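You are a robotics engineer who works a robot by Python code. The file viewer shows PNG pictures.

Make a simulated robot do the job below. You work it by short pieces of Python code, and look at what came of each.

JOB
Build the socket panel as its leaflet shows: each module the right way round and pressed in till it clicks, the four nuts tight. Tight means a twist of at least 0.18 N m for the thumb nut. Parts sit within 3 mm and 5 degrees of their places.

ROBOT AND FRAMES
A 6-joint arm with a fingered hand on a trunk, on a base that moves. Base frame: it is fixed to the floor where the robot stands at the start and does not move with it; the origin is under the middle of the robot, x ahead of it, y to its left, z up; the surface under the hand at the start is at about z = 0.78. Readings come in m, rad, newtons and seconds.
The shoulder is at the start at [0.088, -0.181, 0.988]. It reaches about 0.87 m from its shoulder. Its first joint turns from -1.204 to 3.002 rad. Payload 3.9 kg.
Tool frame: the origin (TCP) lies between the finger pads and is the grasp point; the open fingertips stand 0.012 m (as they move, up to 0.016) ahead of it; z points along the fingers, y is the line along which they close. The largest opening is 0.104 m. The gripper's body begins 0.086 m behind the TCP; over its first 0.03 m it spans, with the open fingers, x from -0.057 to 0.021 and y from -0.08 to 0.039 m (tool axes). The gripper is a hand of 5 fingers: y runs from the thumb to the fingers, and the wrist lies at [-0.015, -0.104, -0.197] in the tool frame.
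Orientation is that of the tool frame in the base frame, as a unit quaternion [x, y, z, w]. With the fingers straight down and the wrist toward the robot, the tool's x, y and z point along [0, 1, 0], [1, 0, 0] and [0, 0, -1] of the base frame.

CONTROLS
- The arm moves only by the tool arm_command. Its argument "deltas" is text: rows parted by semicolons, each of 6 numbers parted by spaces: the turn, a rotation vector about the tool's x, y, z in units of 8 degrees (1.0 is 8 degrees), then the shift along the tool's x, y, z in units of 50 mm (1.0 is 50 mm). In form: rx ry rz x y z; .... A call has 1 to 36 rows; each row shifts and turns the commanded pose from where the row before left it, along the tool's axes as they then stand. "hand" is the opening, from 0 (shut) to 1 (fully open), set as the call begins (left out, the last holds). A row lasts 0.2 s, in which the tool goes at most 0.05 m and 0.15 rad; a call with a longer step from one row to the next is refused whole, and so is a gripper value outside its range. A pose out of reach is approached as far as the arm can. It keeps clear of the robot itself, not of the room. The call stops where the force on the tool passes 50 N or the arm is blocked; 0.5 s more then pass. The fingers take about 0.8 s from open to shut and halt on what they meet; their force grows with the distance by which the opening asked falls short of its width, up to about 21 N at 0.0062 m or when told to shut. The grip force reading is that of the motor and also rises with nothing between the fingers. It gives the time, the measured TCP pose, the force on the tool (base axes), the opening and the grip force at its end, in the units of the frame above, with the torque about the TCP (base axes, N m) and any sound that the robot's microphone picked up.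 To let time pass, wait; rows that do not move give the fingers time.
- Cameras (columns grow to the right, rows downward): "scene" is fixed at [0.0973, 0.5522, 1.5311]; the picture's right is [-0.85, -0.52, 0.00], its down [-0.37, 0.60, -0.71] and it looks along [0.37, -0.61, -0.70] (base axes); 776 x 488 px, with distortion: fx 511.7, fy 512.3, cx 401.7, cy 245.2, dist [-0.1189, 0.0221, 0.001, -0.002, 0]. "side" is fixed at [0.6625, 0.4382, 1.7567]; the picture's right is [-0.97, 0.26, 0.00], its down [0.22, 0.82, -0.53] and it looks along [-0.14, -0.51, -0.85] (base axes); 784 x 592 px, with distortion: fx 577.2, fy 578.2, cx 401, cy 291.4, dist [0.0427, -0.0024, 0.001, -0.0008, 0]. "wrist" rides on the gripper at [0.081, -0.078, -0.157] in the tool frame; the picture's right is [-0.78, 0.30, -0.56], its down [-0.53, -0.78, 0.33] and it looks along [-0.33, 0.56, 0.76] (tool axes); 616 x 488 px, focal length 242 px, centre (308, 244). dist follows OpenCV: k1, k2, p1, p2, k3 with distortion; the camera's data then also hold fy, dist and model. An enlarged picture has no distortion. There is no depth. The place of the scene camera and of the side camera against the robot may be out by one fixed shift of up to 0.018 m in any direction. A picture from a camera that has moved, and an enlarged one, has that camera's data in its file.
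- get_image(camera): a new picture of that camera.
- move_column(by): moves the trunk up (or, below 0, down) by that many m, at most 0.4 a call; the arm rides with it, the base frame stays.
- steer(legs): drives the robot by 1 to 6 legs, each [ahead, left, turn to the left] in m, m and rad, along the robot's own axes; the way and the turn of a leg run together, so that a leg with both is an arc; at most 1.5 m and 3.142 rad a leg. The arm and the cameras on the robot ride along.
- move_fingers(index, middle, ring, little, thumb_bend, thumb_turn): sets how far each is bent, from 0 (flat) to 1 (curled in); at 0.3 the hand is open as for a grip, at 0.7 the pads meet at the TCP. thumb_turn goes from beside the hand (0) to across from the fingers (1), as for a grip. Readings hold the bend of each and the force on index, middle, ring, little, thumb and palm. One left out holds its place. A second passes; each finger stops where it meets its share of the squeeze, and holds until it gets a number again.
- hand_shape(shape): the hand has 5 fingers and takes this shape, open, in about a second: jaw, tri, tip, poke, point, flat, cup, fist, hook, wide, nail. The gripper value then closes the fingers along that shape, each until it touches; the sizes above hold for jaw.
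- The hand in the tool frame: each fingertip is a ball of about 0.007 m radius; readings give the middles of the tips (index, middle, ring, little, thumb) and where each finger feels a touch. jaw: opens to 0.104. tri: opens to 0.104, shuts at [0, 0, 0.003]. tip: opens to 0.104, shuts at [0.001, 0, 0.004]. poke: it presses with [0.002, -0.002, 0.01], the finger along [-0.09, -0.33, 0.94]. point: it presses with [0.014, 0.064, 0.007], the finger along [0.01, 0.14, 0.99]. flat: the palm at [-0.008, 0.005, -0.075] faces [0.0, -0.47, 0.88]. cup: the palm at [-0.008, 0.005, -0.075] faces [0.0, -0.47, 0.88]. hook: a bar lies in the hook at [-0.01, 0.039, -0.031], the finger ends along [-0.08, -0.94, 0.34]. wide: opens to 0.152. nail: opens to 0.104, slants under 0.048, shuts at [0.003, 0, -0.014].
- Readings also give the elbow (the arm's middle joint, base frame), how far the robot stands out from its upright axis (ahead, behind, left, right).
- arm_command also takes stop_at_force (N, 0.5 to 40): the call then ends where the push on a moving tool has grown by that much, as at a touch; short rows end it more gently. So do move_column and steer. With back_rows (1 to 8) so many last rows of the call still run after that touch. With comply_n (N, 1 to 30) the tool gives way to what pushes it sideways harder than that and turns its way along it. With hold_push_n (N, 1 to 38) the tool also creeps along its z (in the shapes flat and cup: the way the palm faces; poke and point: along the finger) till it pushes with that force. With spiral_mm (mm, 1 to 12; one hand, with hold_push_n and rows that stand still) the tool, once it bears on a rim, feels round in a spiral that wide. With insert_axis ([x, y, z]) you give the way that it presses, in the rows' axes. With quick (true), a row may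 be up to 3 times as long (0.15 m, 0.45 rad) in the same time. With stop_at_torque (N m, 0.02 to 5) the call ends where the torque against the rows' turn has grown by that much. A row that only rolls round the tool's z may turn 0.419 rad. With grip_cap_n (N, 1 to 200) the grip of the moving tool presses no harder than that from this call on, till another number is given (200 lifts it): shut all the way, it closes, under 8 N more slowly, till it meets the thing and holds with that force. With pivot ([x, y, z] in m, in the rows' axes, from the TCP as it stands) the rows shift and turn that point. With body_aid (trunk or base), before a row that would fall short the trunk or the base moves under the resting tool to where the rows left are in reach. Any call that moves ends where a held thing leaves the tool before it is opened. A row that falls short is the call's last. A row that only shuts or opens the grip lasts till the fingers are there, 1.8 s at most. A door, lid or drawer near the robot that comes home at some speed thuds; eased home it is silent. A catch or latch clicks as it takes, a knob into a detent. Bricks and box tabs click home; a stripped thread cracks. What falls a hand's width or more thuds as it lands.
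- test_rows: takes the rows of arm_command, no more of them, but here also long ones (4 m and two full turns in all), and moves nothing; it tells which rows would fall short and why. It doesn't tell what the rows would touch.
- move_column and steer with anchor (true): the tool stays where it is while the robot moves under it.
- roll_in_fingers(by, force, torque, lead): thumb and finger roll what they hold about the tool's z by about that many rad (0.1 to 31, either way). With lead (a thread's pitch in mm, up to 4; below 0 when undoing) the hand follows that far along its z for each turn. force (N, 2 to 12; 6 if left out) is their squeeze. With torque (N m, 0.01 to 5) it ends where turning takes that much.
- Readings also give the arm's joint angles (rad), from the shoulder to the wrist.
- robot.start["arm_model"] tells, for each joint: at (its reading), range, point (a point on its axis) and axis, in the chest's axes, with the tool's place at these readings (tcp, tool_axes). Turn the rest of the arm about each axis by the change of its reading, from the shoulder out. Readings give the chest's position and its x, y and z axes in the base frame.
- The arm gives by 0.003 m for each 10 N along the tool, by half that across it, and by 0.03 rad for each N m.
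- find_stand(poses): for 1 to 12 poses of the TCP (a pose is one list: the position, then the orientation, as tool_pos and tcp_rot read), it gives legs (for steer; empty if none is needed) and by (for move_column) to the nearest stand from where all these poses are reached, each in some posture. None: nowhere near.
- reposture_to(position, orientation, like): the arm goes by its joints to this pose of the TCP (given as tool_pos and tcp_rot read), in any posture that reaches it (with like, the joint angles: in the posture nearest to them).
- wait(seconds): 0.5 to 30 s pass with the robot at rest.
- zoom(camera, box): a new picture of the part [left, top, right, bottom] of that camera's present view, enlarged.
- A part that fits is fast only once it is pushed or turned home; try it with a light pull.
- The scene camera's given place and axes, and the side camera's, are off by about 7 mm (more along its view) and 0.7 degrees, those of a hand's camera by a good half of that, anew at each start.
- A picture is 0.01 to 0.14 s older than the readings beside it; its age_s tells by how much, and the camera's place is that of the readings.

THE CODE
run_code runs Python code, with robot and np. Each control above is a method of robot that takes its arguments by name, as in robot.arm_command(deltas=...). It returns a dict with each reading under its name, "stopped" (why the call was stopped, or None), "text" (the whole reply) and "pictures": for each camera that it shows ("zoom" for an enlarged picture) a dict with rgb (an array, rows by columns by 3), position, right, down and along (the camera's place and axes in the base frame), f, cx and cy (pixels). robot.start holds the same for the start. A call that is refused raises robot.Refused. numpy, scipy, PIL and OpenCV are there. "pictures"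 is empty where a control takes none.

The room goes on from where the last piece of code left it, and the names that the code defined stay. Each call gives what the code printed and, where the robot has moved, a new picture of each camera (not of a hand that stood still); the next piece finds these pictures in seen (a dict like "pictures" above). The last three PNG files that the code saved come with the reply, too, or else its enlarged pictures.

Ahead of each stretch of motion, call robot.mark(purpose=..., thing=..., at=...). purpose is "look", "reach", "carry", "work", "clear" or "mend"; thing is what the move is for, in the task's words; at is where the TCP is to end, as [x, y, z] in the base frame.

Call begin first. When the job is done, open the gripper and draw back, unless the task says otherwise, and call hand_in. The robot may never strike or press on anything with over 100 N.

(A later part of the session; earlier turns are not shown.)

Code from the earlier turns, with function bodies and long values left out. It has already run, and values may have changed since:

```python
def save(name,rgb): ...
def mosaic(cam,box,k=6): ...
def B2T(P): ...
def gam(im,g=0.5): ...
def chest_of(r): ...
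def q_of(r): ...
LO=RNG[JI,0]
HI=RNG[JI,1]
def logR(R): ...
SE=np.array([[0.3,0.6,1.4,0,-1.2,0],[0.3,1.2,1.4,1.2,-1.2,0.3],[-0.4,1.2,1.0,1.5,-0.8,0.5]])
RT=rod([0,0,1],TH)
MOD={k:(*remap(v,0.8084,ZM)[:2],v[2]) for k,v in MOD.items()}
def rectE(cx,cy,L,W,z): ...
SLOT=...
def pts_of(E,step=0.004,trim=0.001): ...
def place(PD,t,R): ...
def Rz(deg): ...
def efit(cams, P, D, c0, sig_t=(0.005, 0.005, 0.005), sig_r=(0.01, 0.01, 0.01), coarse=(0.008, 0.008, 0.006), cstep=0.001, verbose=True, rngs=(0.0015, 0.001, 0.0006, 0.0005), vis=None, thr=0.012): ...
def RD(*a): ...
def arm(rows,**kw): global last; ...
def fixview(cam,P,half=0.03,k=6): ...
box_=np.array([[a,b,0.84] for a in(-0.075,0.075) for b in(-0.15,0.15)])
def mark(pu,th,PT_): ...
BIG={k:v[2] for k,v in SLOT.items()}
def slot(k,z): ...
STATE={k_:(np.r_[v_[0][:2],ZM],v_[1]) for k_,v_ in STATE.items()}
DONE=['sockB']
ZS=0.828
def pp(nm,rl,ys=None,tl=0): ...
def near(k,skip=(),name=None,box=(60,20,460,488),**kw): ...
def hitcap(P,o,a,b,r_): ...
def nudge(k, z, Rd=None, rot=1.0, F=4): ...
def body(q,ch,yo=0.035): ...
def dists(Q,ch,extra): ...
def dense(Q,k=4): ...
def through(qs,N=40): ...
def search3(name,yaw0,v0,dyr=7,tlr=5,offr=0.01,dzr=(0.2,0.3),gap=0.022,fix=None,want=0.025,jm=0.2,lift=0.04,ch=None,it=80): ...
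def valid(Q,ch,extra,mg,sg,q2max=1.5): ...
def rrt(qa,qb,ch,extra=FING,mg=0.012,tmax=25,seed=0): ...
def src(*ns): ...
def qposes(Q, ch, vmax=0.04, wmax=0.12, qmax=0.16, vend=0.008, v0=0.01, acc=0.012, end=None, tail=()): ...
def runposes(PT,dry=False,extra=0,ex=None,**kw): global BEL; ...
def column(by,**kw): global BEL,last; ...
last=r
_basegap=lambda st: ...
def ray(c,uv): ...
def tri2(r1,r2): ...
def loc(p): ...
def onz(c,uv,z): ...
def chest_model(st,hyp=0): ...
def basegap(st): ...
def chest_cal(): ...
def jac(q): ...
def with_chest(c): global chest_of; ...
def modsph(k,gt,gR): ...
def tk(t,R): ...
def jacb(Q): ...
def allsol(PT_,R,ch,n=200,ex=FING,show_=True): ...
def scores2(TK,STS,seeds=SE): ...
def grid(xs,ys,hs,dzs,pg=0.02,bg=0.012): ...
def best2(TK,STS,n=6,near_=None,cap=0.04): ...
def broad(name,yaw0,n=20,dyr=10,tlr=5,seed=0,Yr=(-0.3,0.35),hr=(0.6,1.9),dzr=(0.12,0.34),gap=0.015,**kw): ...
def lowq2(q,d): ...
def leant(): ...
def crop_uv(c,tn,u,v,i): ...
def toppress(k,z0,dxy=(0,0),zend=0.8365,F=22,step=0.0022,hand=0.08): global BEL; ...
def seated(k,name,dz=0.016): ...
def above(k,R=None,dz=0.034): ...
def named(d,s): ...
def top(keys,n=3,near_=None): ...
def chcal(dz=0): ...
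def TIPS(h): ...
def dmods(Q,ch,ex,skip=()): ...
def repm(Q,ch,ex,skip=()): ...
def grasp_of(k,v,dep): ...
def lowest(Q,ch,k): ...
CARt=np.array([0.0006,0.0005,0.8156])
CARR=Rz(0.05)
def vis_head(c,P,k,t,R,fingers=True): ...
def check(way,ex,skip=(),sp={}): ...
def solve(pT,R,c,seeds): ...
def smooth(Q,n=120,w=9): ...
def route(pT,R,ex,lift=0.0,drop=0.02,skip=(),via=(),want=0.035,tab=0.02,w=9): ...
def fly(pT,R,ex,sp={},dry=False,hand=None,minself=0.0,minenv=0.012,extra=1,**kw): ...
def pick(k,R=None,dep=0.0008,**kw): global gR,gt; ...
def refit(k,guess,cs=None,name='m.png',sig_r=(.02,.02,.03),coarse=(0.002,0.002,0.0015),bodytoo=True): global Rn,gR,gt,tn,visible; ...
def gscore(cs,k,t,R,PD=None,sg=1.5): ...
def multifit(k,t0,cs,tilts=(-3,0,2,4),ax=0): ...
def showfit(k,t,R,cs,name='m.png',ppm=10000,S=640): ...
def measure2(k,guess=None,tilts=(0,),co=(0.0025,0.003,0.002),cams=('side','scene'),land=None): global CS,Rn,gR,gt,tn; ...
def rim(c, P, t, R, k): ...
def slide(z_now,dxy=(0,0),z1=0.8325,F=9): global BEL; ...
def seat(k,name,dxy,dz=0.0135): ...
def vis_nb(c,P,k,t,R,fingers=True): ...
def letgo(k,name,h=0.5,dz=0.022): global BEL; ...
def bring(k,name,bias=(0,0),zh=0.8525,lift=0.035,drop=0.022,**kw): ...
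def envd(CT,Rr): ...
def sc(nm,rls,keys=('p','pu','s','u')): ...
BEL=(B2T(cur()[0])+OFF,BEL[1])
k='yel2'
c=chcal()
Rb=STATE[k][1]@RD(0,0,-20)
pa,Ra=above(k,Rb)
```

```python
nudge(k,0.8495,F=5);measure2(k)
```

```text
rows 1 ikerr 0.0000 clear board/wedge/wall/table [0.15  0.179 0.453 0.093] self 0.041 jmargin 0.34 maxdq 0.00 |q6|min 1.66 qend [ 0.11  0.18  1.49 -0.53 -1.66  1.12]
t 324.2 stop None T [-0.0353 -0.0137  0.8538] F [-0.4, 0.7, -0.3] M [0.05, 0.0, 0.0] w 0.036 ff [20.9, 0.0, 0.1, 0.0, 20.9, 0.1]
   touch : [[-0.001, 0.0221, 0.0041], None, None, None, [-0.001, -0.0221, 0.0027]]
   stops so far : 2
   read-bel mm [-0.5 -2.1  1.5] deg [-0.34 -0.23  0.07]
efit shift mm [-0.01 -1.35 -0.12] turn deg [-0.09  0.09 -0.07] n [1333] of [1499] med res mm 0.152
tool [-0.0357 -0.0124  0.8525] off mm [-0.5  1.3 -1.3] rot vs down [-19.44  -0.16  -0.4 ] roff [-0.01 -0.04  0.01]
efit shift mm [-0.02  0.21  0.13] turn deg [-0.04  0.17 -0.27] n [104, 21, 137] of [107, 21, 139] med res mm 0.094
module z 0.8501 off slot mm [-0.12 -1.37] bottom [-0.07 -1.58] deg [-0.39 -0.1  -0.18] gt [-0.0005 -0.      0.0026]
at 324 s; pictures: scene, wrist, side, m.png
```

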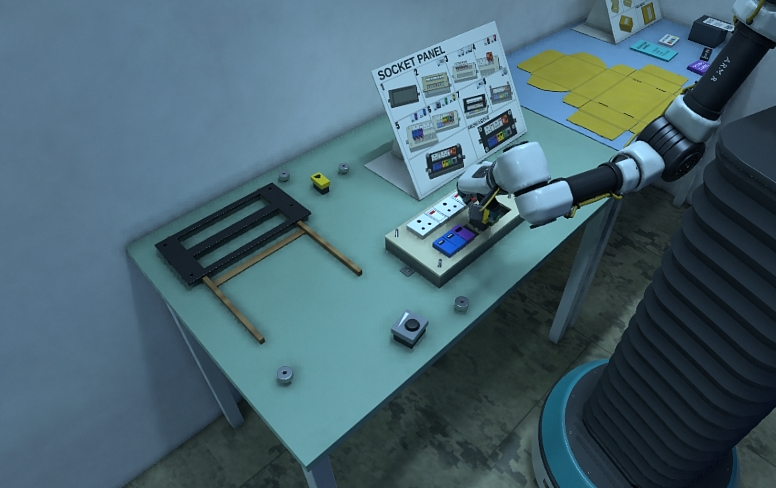

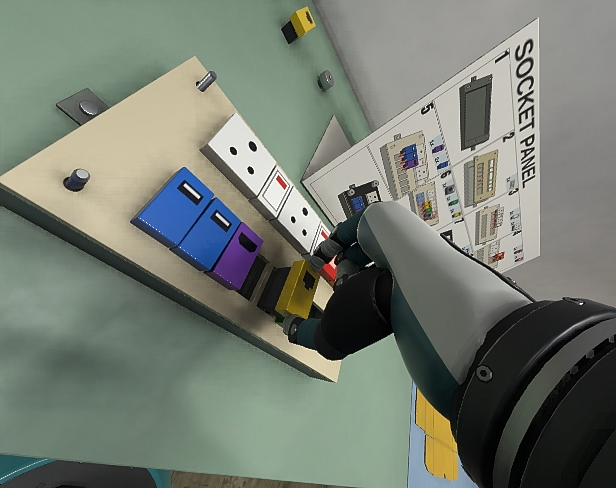

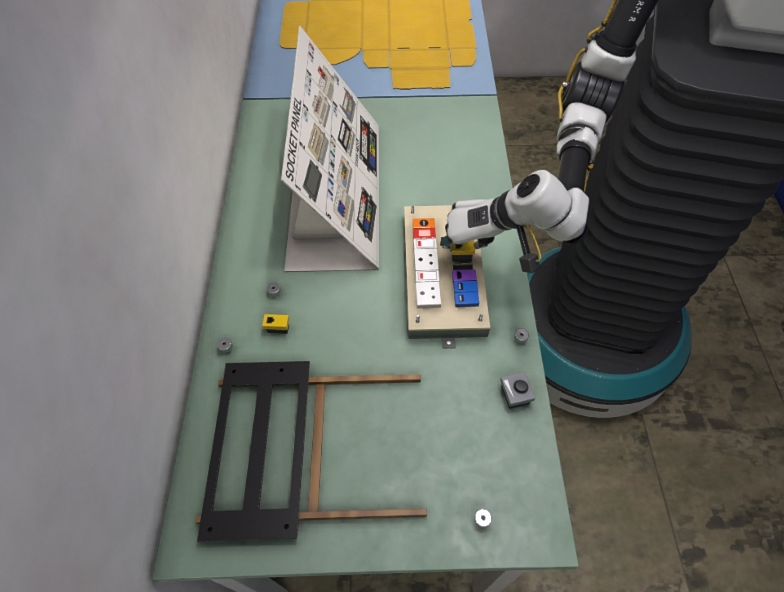

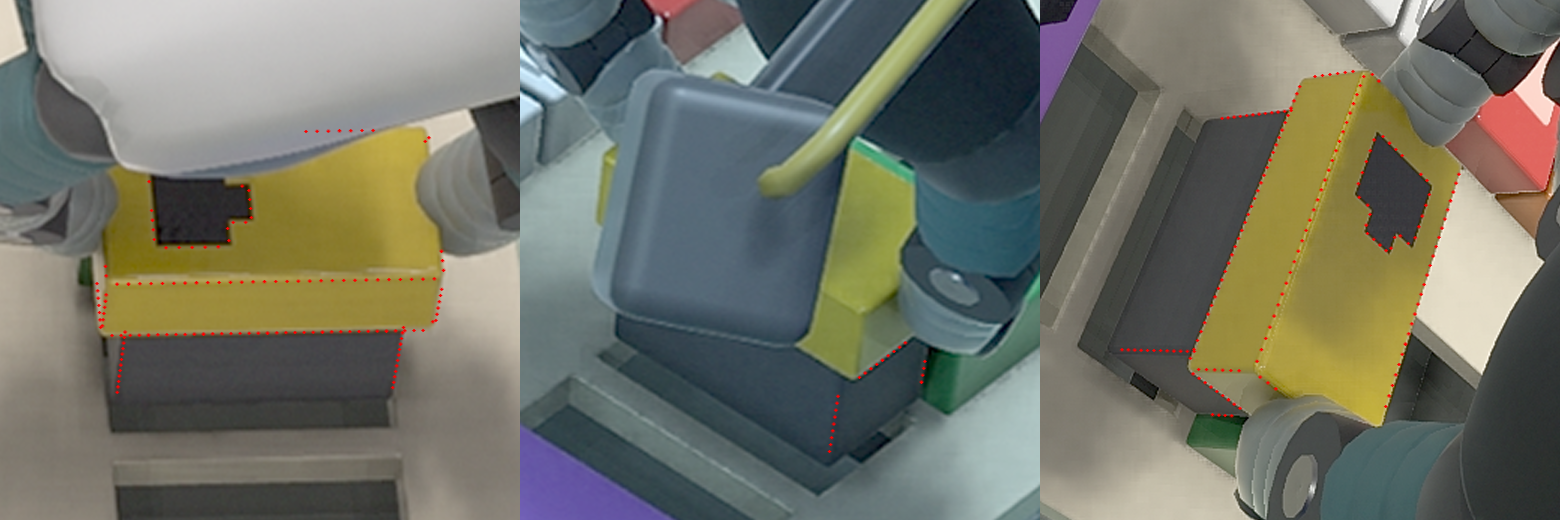

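```python
def carrier2():
    global CARt,CARR
    vs,vc=fixview('side',box_-[0,0,0.02],0.01),fixview('scene',box_-[0,0,0.02],0.01)
    P,D=place(pts_of(rectE(0,0,0.1497,0.296,0)+sum([rectE(a,b,0.0388,0.0472 if big else 0.0212,0) for q,(a,b,big) in SLOT.items() if q not in DONE],[])),CARt,CARR)
    C_,R_,p_,_=body(q_of(last),chest_of(last));C_=B2T(C_)+BEL[0]-B2T(p_);vis=[]
    for c in(vs,vc):
        ok=np.ones(len(P),bool);o=np.array(c['position'])
        for cc,r_ in list(zip(C_,R_*1.15))+[(BEL[0]-[0,0,0.012],0.04)]: ok&=~hitcap(P,o,cc,cc,r_)
        for q in DONE: ok&=~hitcap(P,o,STATE[q][0]-[0.015,0,0.006],STATE[q][0]+[0.015,0,-0.006],0.026 if BIG[q] else 0.0145)
        vis.append(ok)
    v=efit([vs,vc],P,D,CARt,coarse=None,sig_t=(.002,.002,.0003),sig_r=(.0005,.0005,.01),vis=vis);CARt=CARt+v[:3]*[1,1,0];CARR=Rz(np.degrees(v[5]))@CARR;print('carrier',CARt,np.degrees(logR(CARR))[2])
    for q in DONE: STATE[q]=(slot(q,ZS),CARR)
print(CARt,np.degrees(logR(CARR))[2]);carrier2();measure2(k)
```

```text
[0.0004 0.0006 0.8156] -0.03705608194461242
efit shift mm [-0.01 -0.1  -0.19] turn deg [-0.01 -0.04  0.04] n [161, 124] of [163, 124] med res mm 0.104
carrier [0.0004 0.0005 0.8156] 0.006655270130602388
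efit shift mm [ 0.01 -1.24 -0.11] turn deg [-0.08  0.09 -0.09] n [1332] of [1497] med res mm 0.148
tool [-0.0358 -0.0125  0.8524] off mm [-0.5  1.2 -1.4] rot vs down [-19.44  -0.17  -0.38] roff [-0.02 -0.05  0.03]
efit shift mm [-0.01  0.07  0.04] turn deg [ 0.02  0.04 -0.12] n [107, 22, 136] of [110, 22, 139] med res mm 0.103
module z 0.8501 off slot mm [-0.14 -1.29] bottom [-0.1  -1.49] deg [-0.38 -0.06 -0.32] gt [-0.0004 -0.      0.0026]
at 324 s; pictures: m.png
```

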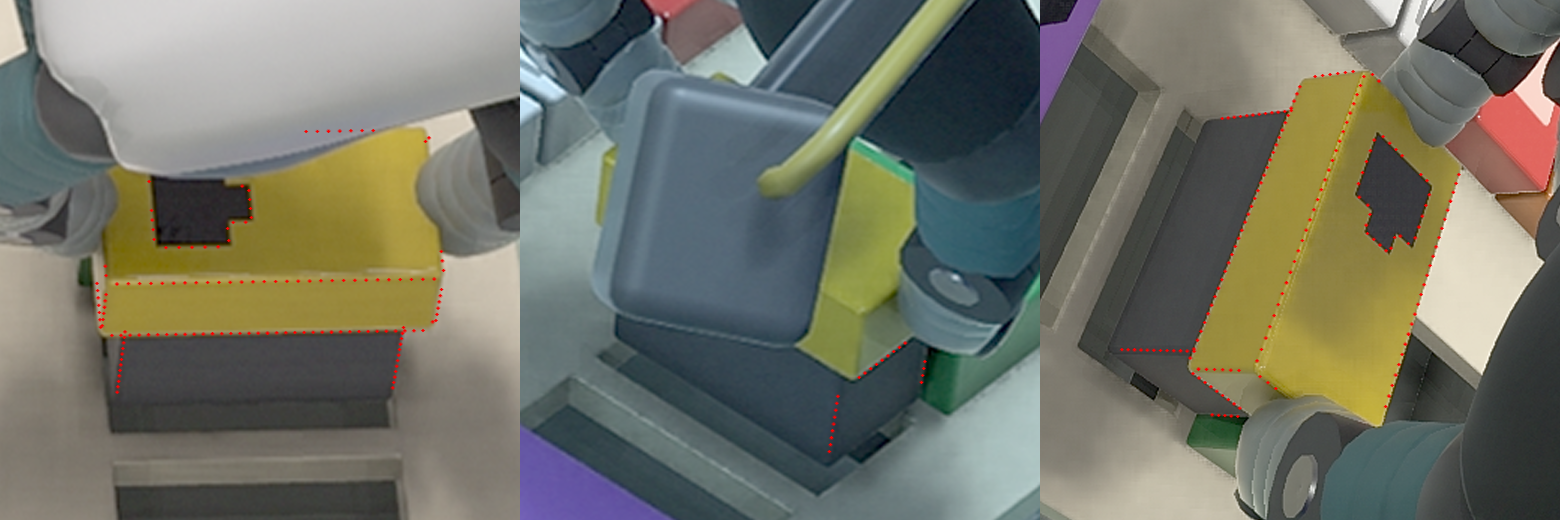

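```python
def shift(d,n=1,**kw):
    global BEL
    r=arm([np.r_[0,0,0,BEL[1].T@np.array(d)/0.05/n]]*n+[np.zeros(6)],**kw);BEL=(BEL[0]+d,BEL[1]);return r
shift([0.0001,0.0014,-0.0012]);measure2(k)
```

```text
t 324.7 stop None T [-0.0349 -0.0117  0.8515] F [-0.4, 0.1, -0.8] M [0.02, -0.02, 0.01] w 0.036 ff [20.8, 0.1, 0.1, 0.0, 21.0, 0.1]
   touch : [[-0.0013, 0.0224, 0.0043], None, None, None, [-0.0008, -0.0231, 0.0029]]
   stops so far : 2
efit shift mm [ 0.34 -0.9   0.89] turn deg [ 0.12 -0.03 -0.15] n [1312] of [1500] med res mm 0.140
tool [-0.0355 -0.0105  0.8518] off mm [-0.7  1.2  0.3] rot vs down [-19.53  -0.17  -0.4 ] roff [-0.11 -0.02  0.17]
efit shift mm [ 0.11 -0.21 -0.17] turn deg [ 0.01 -0.05  0.03] n [107, 23, 135] of [109, 23, 140] med res mm 0.104
module z 0.8494 off slot mm [0.2  0.56] bottom [0.26 0.33] deg [-0.45 -0.11 -0.32] gt [-0.0006  0.0001  0.0028]
at 325 s; pictures: scene, wrist, side, m.png
```

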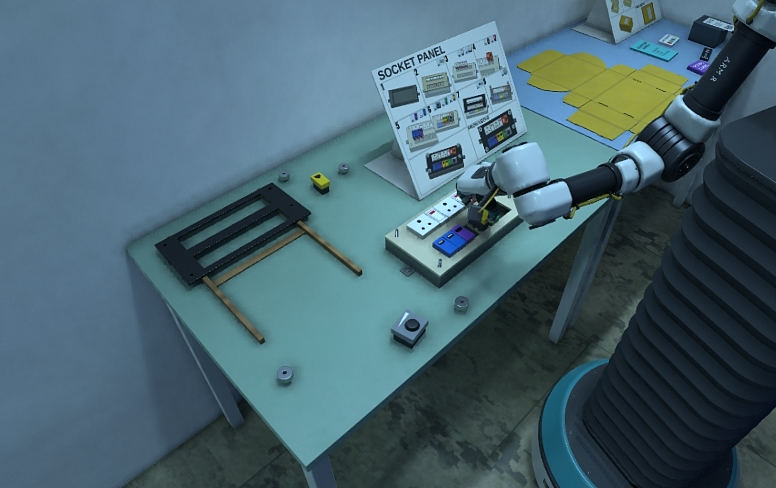

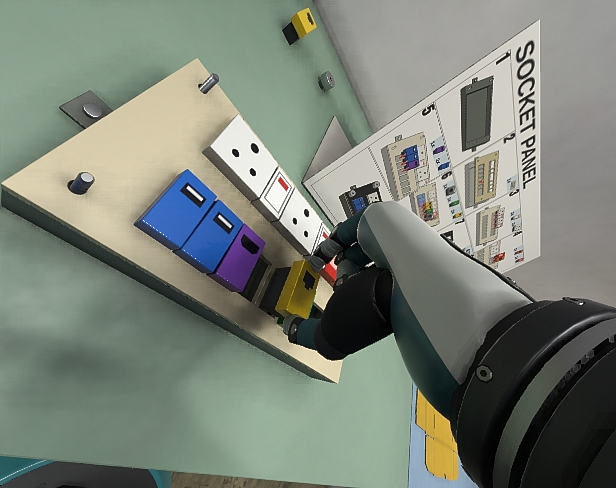

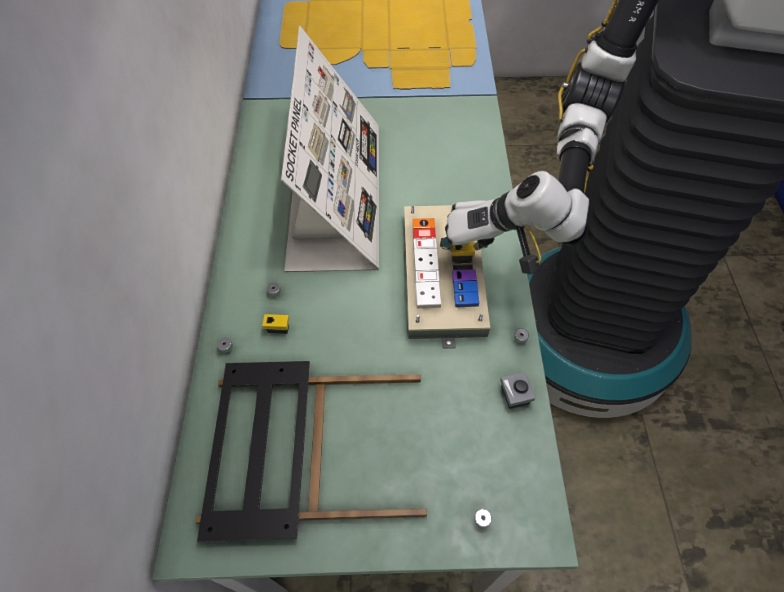

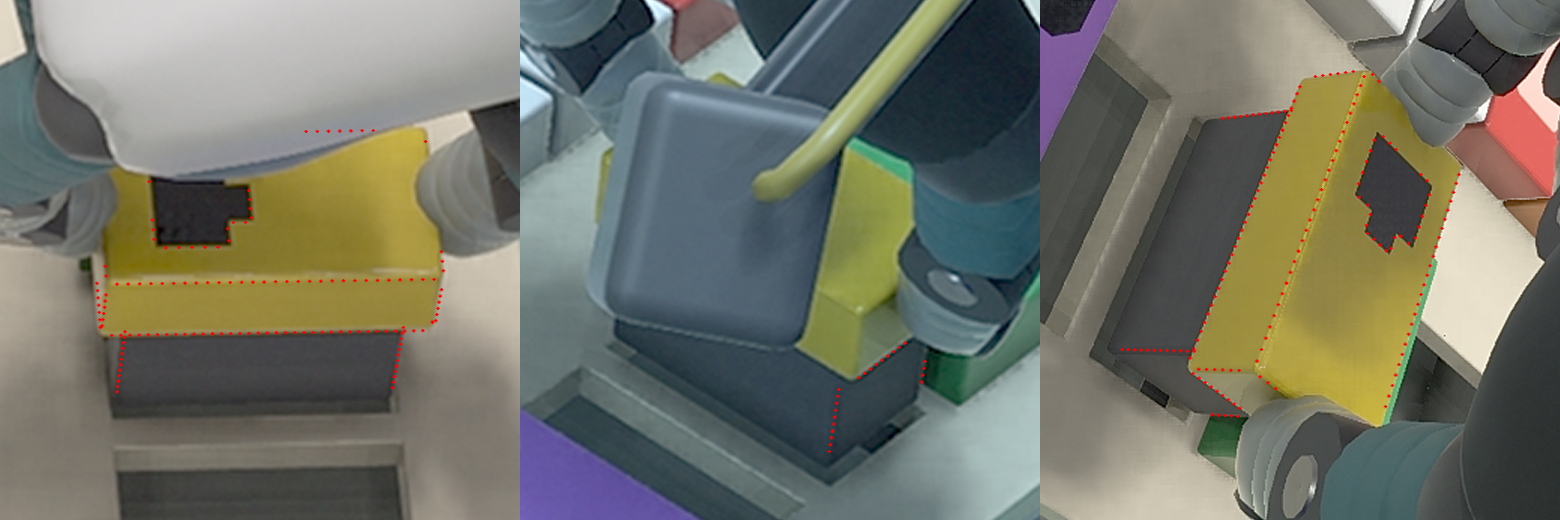

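```python
seat(k,'yellow module',(0,0),dz=0.0145)
```

```text
t 326.2 stop None T [-0.0353 -0.011   0.8379] F [-0.2, -1.2, 4.9] M [-0.03, 0.03, -0.03] w 0.036 ff [20.3, 0.0, 0.1, 0.0, 20.9, 0.1]
   touch : [[-0.001, 0.0224, 0.0037], None, None, None, [-0.0023, -0.0223, 0.002]]
   stops so far : 2
['stops so far: 2']
t 329.0 stop None T [-0.0357 -0.0126  0.8315] F [-0.4, -0.1, 5.1] M [-0.02, 0.01, -0.01] w 0.0361 ff [19.7, 0.0, 0.0, 0.0, 20.9, 0.0]
   touch : [[-0.0006, 0.0206, 0.004], None, None, None, [-0.0013, -0.0245, 0.0029]]
   heard : snap
   stops so far : 2
['heard: snap', 'stops so far: 2']
efit shift mm [ 0.6  -0.38 -0.11] turn deg [ 0.05 -0.23 -0.01] n [1099] of [1228] med res mm 0.123
tool [-0.0351 -0.0107  0.83  ] off mm [ 0.6  1.9 -1.5] rot vs down [-19.49  -0.05  -0.5 ] roff [0.   0.16 0.04]
efit shift mm [ 0.1   0.06 -0.11] turn deg [-0.59  0.1   1.07] n [77, 4, 114] of [77, 4, 114] med res mm 0.060
module z 0.8281 off slot mm [0.1  0.06] bottom [ 0.05 -0.26] deg [-0.59  0.1   1.07] gt [-0.0011 -0.0005  0.0024]
at 329 s; pictures: scene, wrist, side, m.png
```

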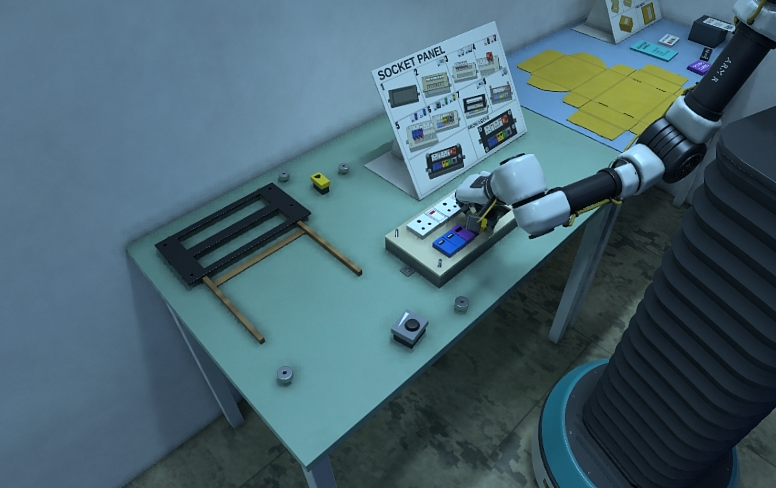

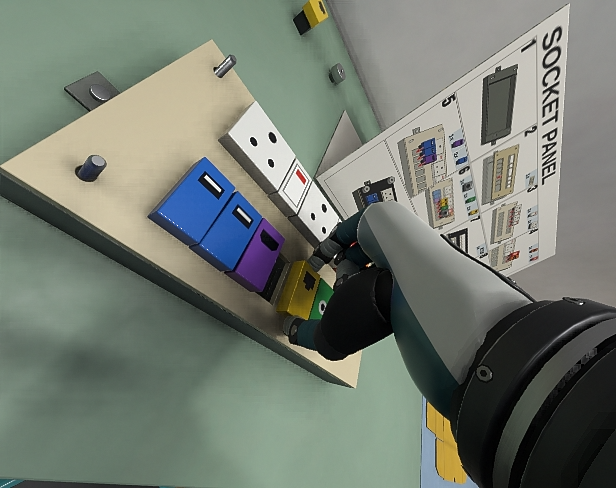

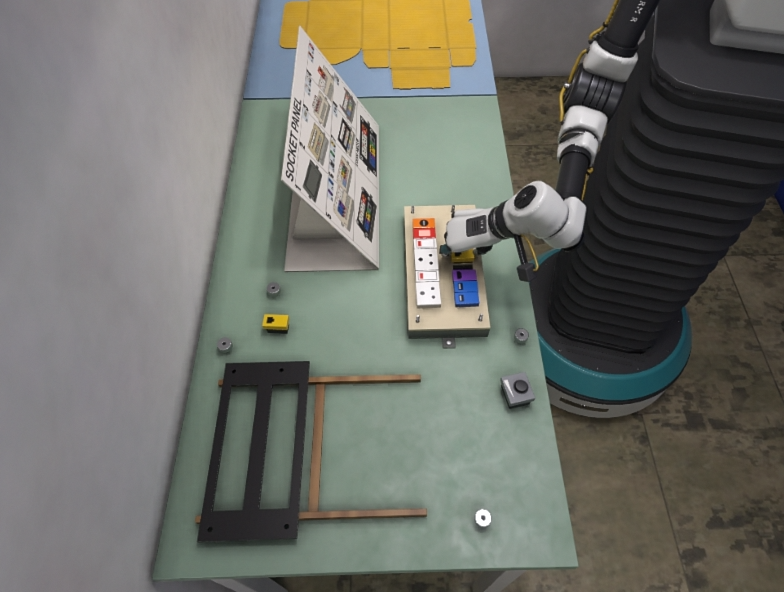

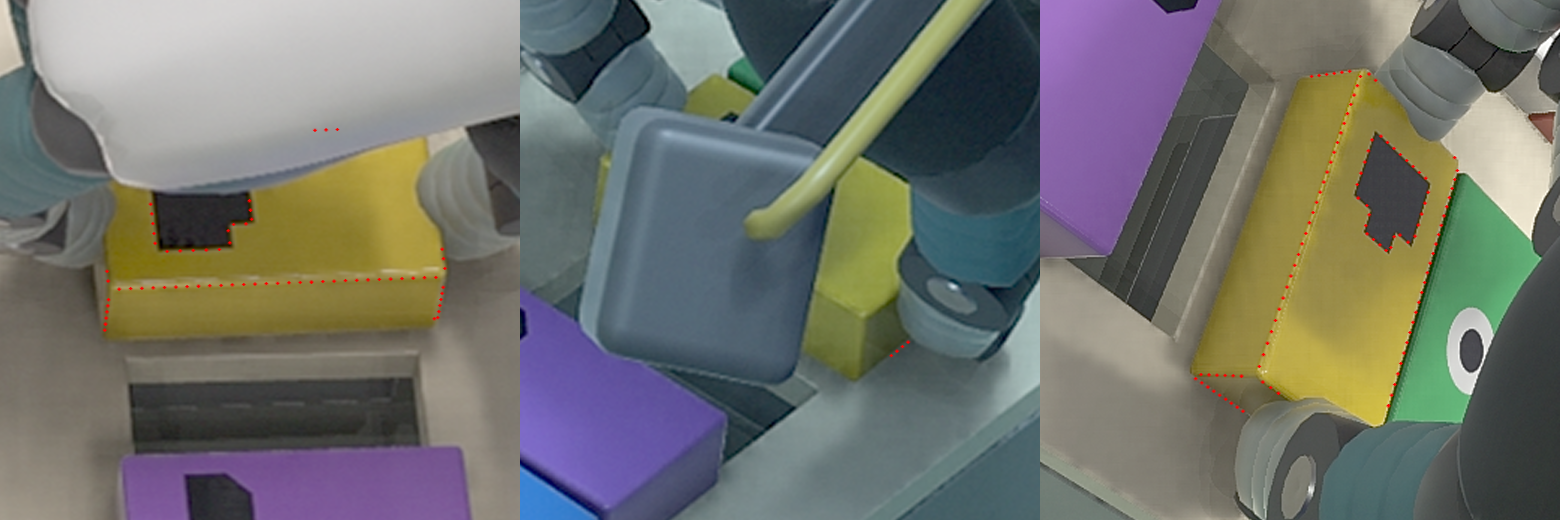

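```python
print(BEL, STATE['dim'], MOD['dim'], SLOT)
r=letgo('yel2','yellow module');leant()
```

```text
(array([-0.0351, -0.0107,  0.83  ]), array([[ 0.0087,  1.    , -0.0006],
       [ 0.9427, -0.0084, -0.3336],
       [-0.3336,  0.0024, -0.9427]])) (array([-0.1107,  0.2648,  0.8105]), array([[ 0.9787, -0.2051,  0.    ],
       [ 0.2051,  0.9787,  0.    ],
       [ 0.    ,  0.    ,  1.    ]])) (np.float64(-0.11073541612443859), np.float64(0.2648344877436569), np.float64(11.837872425815219)) {'sockA': (0.036, 0.078, 1), 'sockB': (0.036, 0.0, 1), 'sw1': (0.036, 0.039, 0), 'sw2': (0.036, -0.039, 0), 'red': (0.036, -0.065, 0), 'orange': (0.036, -0.091, 0), 'blue1': (-0.036, 0.091, 0), 'blue2': (-0.036, 0.065, 0), 'purple': (-0.036, 0.039, 0), 'yel1': (-0.036, 0.013, 0), 'yel2': (-0.036, -0.013, 0), 'green': (-0.036, -0.039, 0), 'dim': (-0.036, -0.078, 1)}
t 331.9 stop None T [-0.0362 -0.0125  0.8508] F [0.2, -1.0, 0.6] M [-0.03, 0.0, 0.0] w 0.0523 ff [0.1, 0.0, 0.0, 0.0, 0.1, 0.0]
   stops so far : 2
['stops so far: 2']
at 332 s; pictures: scene, wrist, side
```

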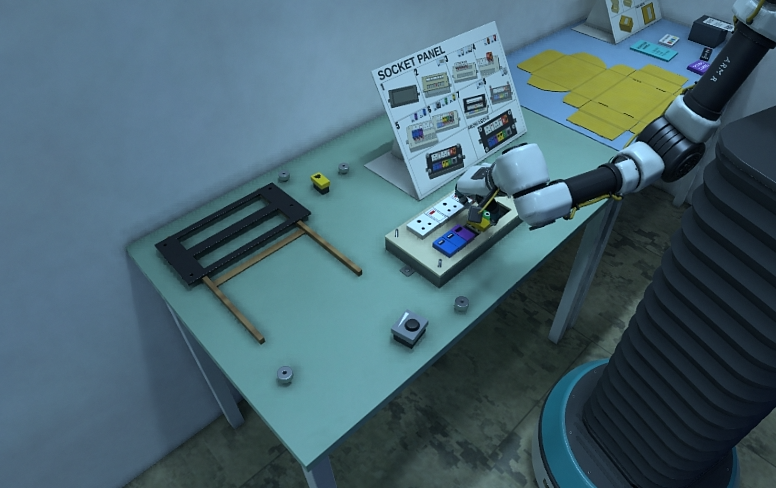

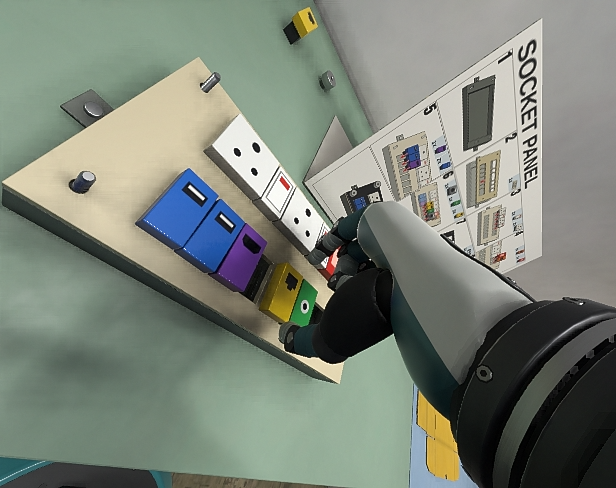

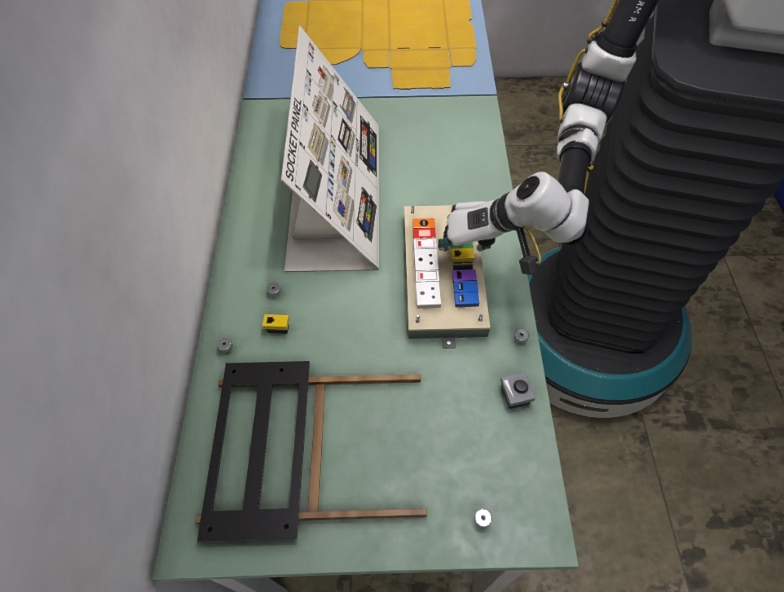

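```python
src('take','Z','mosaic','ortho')
a=mosaic('scene',[420,100,530,190],4)['rgb'];b=mosaic('side',[485,365,550,415],4)['rgb'];print(a.shape,b.shape)
save('a.png',gam(a,0.7));save('b.png',gam(b,0.7))
k='dim';Rb=STATE[k][1]@RD(0,0,0);pa,Ra=above(k,Rb);fly(pa,Ra,TIPS(0.6),hand=0.6,lift=0.012,drop=0.015,dry=True)
```

```text
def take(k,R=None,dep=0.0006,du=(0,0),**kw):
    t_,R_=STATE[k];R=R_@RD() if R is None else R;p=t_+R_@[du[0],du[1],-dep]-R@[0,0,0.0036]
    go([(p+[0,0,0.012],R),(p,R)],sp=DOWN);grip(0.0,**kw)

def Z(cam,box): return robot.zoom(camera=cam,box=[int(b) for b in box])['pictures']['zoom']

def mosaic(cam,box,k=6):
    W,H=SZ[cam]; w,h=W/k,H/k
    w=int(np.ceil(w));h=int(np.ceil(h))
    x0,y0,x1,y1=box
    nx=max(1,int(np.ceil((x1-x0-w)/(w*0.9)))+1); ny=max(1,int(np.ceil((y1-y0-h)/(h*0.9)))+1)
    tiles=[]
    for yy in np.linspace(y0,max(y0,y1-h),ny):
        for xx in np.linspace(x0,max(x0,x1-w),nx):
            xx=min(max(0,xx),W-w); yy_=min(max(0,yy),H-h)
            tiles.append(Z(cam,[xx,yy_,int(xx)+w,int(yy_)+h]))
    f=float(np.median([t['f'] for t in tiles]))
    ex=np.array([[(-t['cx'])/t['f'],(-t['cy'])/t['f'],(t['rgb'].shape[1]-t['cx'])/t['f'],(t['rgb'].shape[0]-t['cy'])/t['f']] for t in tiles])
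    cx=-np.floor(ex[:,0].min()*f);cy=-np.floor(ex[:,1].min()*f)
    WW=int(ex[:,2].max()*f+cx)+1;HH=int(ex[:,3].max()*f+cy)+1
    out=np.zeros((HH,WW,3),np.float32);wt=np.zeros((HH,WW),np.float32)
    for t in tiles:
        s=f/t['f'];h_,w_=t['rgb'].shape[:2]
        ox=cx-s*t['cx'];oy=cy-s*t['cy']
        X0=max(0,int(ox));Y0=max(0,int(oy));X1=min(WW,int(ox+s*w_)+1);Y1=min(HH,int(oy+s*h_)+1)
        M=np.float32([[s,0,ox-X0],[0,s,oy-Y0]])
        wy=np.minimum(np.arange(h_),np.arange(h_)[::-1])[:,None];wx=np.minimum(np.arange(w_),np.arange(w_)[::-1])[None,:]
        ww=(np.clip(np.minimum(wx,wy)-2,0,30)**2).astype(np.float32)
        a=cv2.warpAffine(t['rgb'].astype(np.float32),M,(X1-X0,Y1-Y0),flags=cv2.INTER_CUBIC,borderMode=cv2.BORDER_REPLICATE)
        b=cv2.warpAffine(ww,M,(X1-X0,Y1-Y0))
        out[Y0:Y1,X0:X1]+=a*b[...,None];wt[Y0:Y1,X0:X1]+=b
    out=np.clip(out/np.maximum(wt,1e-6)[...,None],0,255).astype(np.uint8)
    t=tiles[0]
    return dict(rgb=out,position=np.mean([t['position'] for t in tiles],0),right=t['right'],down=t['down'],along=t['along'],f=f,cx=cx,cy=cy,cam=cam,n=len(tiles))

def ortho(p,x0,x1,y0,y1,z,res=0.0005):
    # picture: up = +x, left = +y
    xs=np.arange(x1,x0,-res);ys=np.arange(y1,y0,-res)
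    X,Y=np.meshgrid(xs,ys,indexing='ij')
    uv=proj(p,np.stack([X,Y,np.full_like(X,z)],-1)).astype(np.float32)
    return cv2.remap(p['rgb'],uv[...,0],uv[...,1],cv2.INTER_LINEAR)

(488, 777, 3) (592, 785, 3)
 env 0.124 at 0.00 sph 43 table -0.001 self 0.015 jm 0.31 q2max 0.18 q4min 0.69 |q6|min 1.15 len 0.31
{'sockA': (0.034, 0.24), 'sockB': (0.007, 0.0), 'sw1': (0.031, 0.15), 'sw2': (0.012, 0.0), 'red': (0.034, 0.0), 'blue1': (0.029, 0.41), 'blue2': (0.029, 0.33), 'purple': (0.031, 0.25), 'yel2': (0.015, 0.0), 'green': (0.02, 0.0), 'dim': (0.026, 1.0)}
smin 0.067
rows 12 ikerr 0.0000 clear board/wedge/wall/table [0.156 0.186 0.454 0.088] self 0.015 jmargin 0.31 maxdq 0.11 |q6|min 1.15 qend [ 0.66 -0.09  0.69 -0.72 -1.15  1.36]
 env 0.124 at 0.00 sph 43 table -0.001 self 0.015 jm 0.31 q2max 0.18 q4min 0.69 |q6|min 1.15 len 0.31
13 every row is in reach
at 332 s; pictures: scene, wrist, side, a.png, b.png
```

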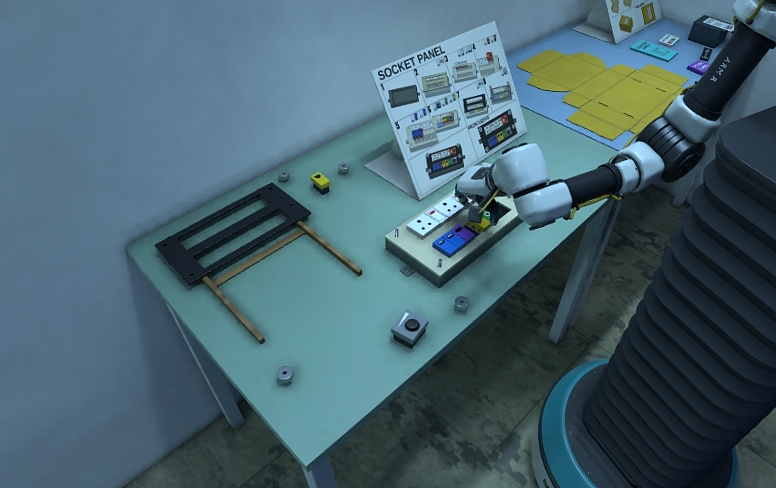

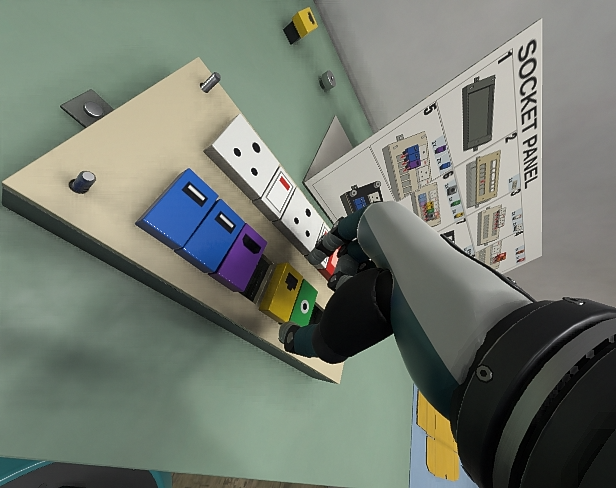

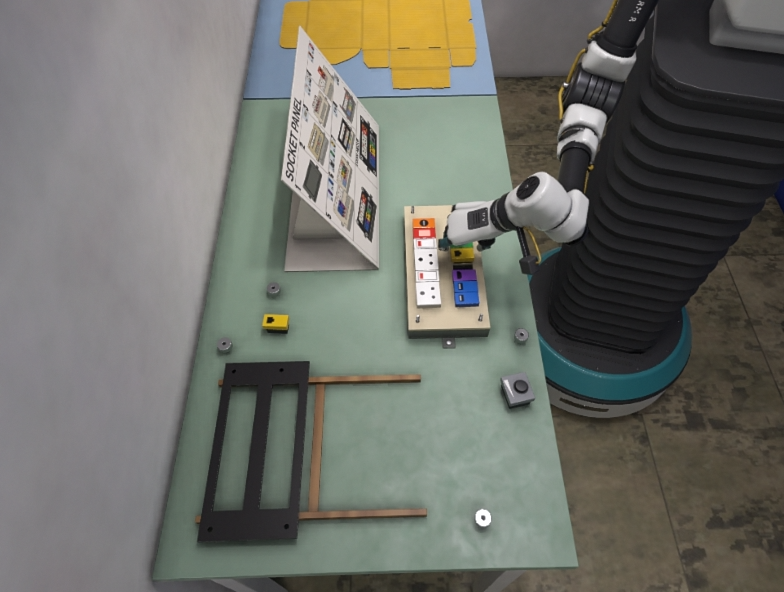

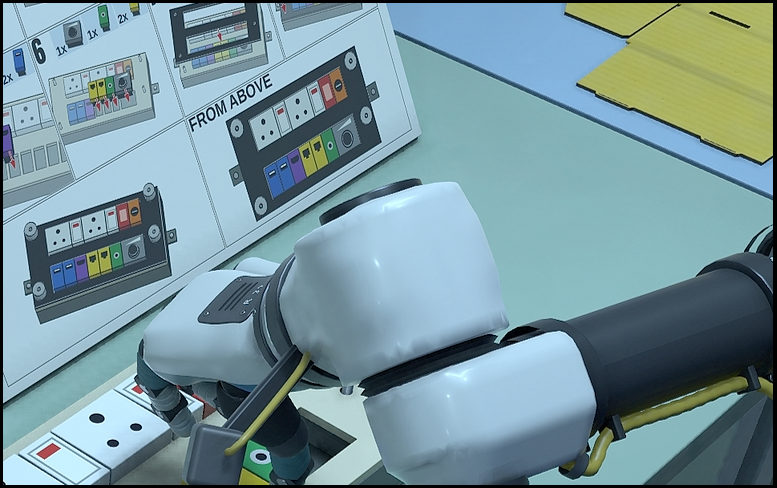

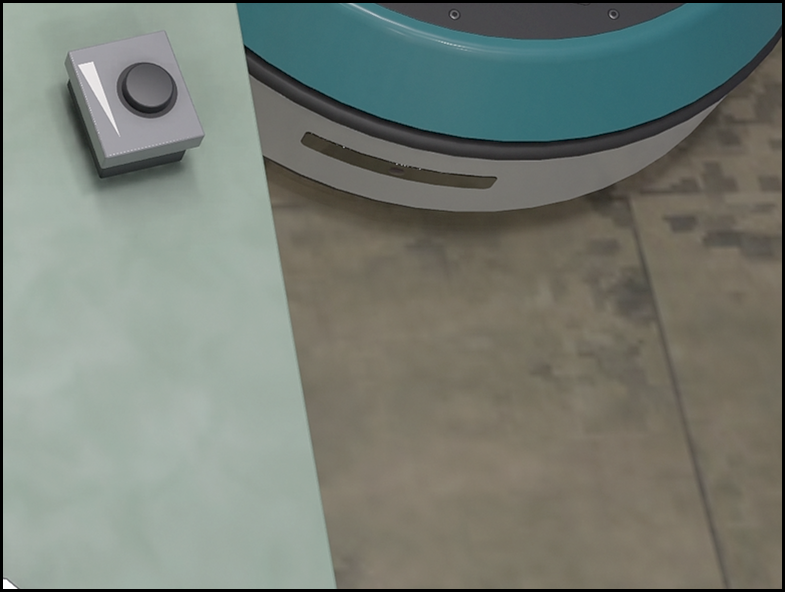

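```python
mark('reach','dimmer module',STATE[k][0]+[0,0,.003]);r=fly(pa,Ra,TIPS(0.62),hand=0.62,lift=0.012,drop=0.015)
assert r['stopped'] is None
near(k,name='w.png',box=(0,70,460,488))
```

```text
env 0.123 at 0.00 sph 43 table -0.001 self 0.015 jm 0.31 q2max 0.18 q4min 0.69 |q6|min 1.15 len 0.31
{'sockA': (0.034, 0.24), 'sockB': (0.007, 0.0), 'sw1': (0.03, 0.15), 'sw2': (0.011, 0.0), 'red': (0.034, 0.0), 'blue1': (0.029, 0.41), 'blue2': (0.029, 0.33), 'purple': (0.031, 0.25), 'yel2': (0.016, 0.0), 'green': (0.02, 0.0), 'dim': (0.027, 1.0)}
smin 0.067
rows 12 ikerr 0.0000 clear board/wedge/wall/table [0.156 0.186 0.454 0.088] self 0.015 jmargin 0.31 maxdq 0.11 |q6|min 1.15 qend [ 0.66 -0.09  0.69 -0.72 -1.15  1.36]
 env 0.123 at 0.00 sph 43 table -0.001 self 0.015 jm 0.31 q2max 0.18 q4min 0.69 |q6|min 1.15 len 0.31
t 334.9 stop None T [-0.109   0.265   0.8459] F [0.3, 0.7, 1.0] M [0.03, 0.0, 0.03] w 0.0618 ff [0.0, 0.0, 0.0, 0.0, 0.0, 0.0]
   stops so far : 2
   read-bel mm [ 2.3  2.1 -0.1] deg [-0.1   0.06 -0.42] q [ 0.67 -0.09  0.67 -0.72 -1.14  1.38]
['stops so far: 2']
efit shift mm [ 1.3  -0.97 -2.88] turn deg [ 0.06 -0.13  0.04] n [990] of [1014] med res mm 0.114
tool [-0.1092  0.2666  0.847 ] off mm [-0.1  1.6  1.1] rot vs down [-0.05  0.23 11.48] roff [0.03 0.16 0.07]
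at 335 s; pictures: scene, wrist, side, w.png
```

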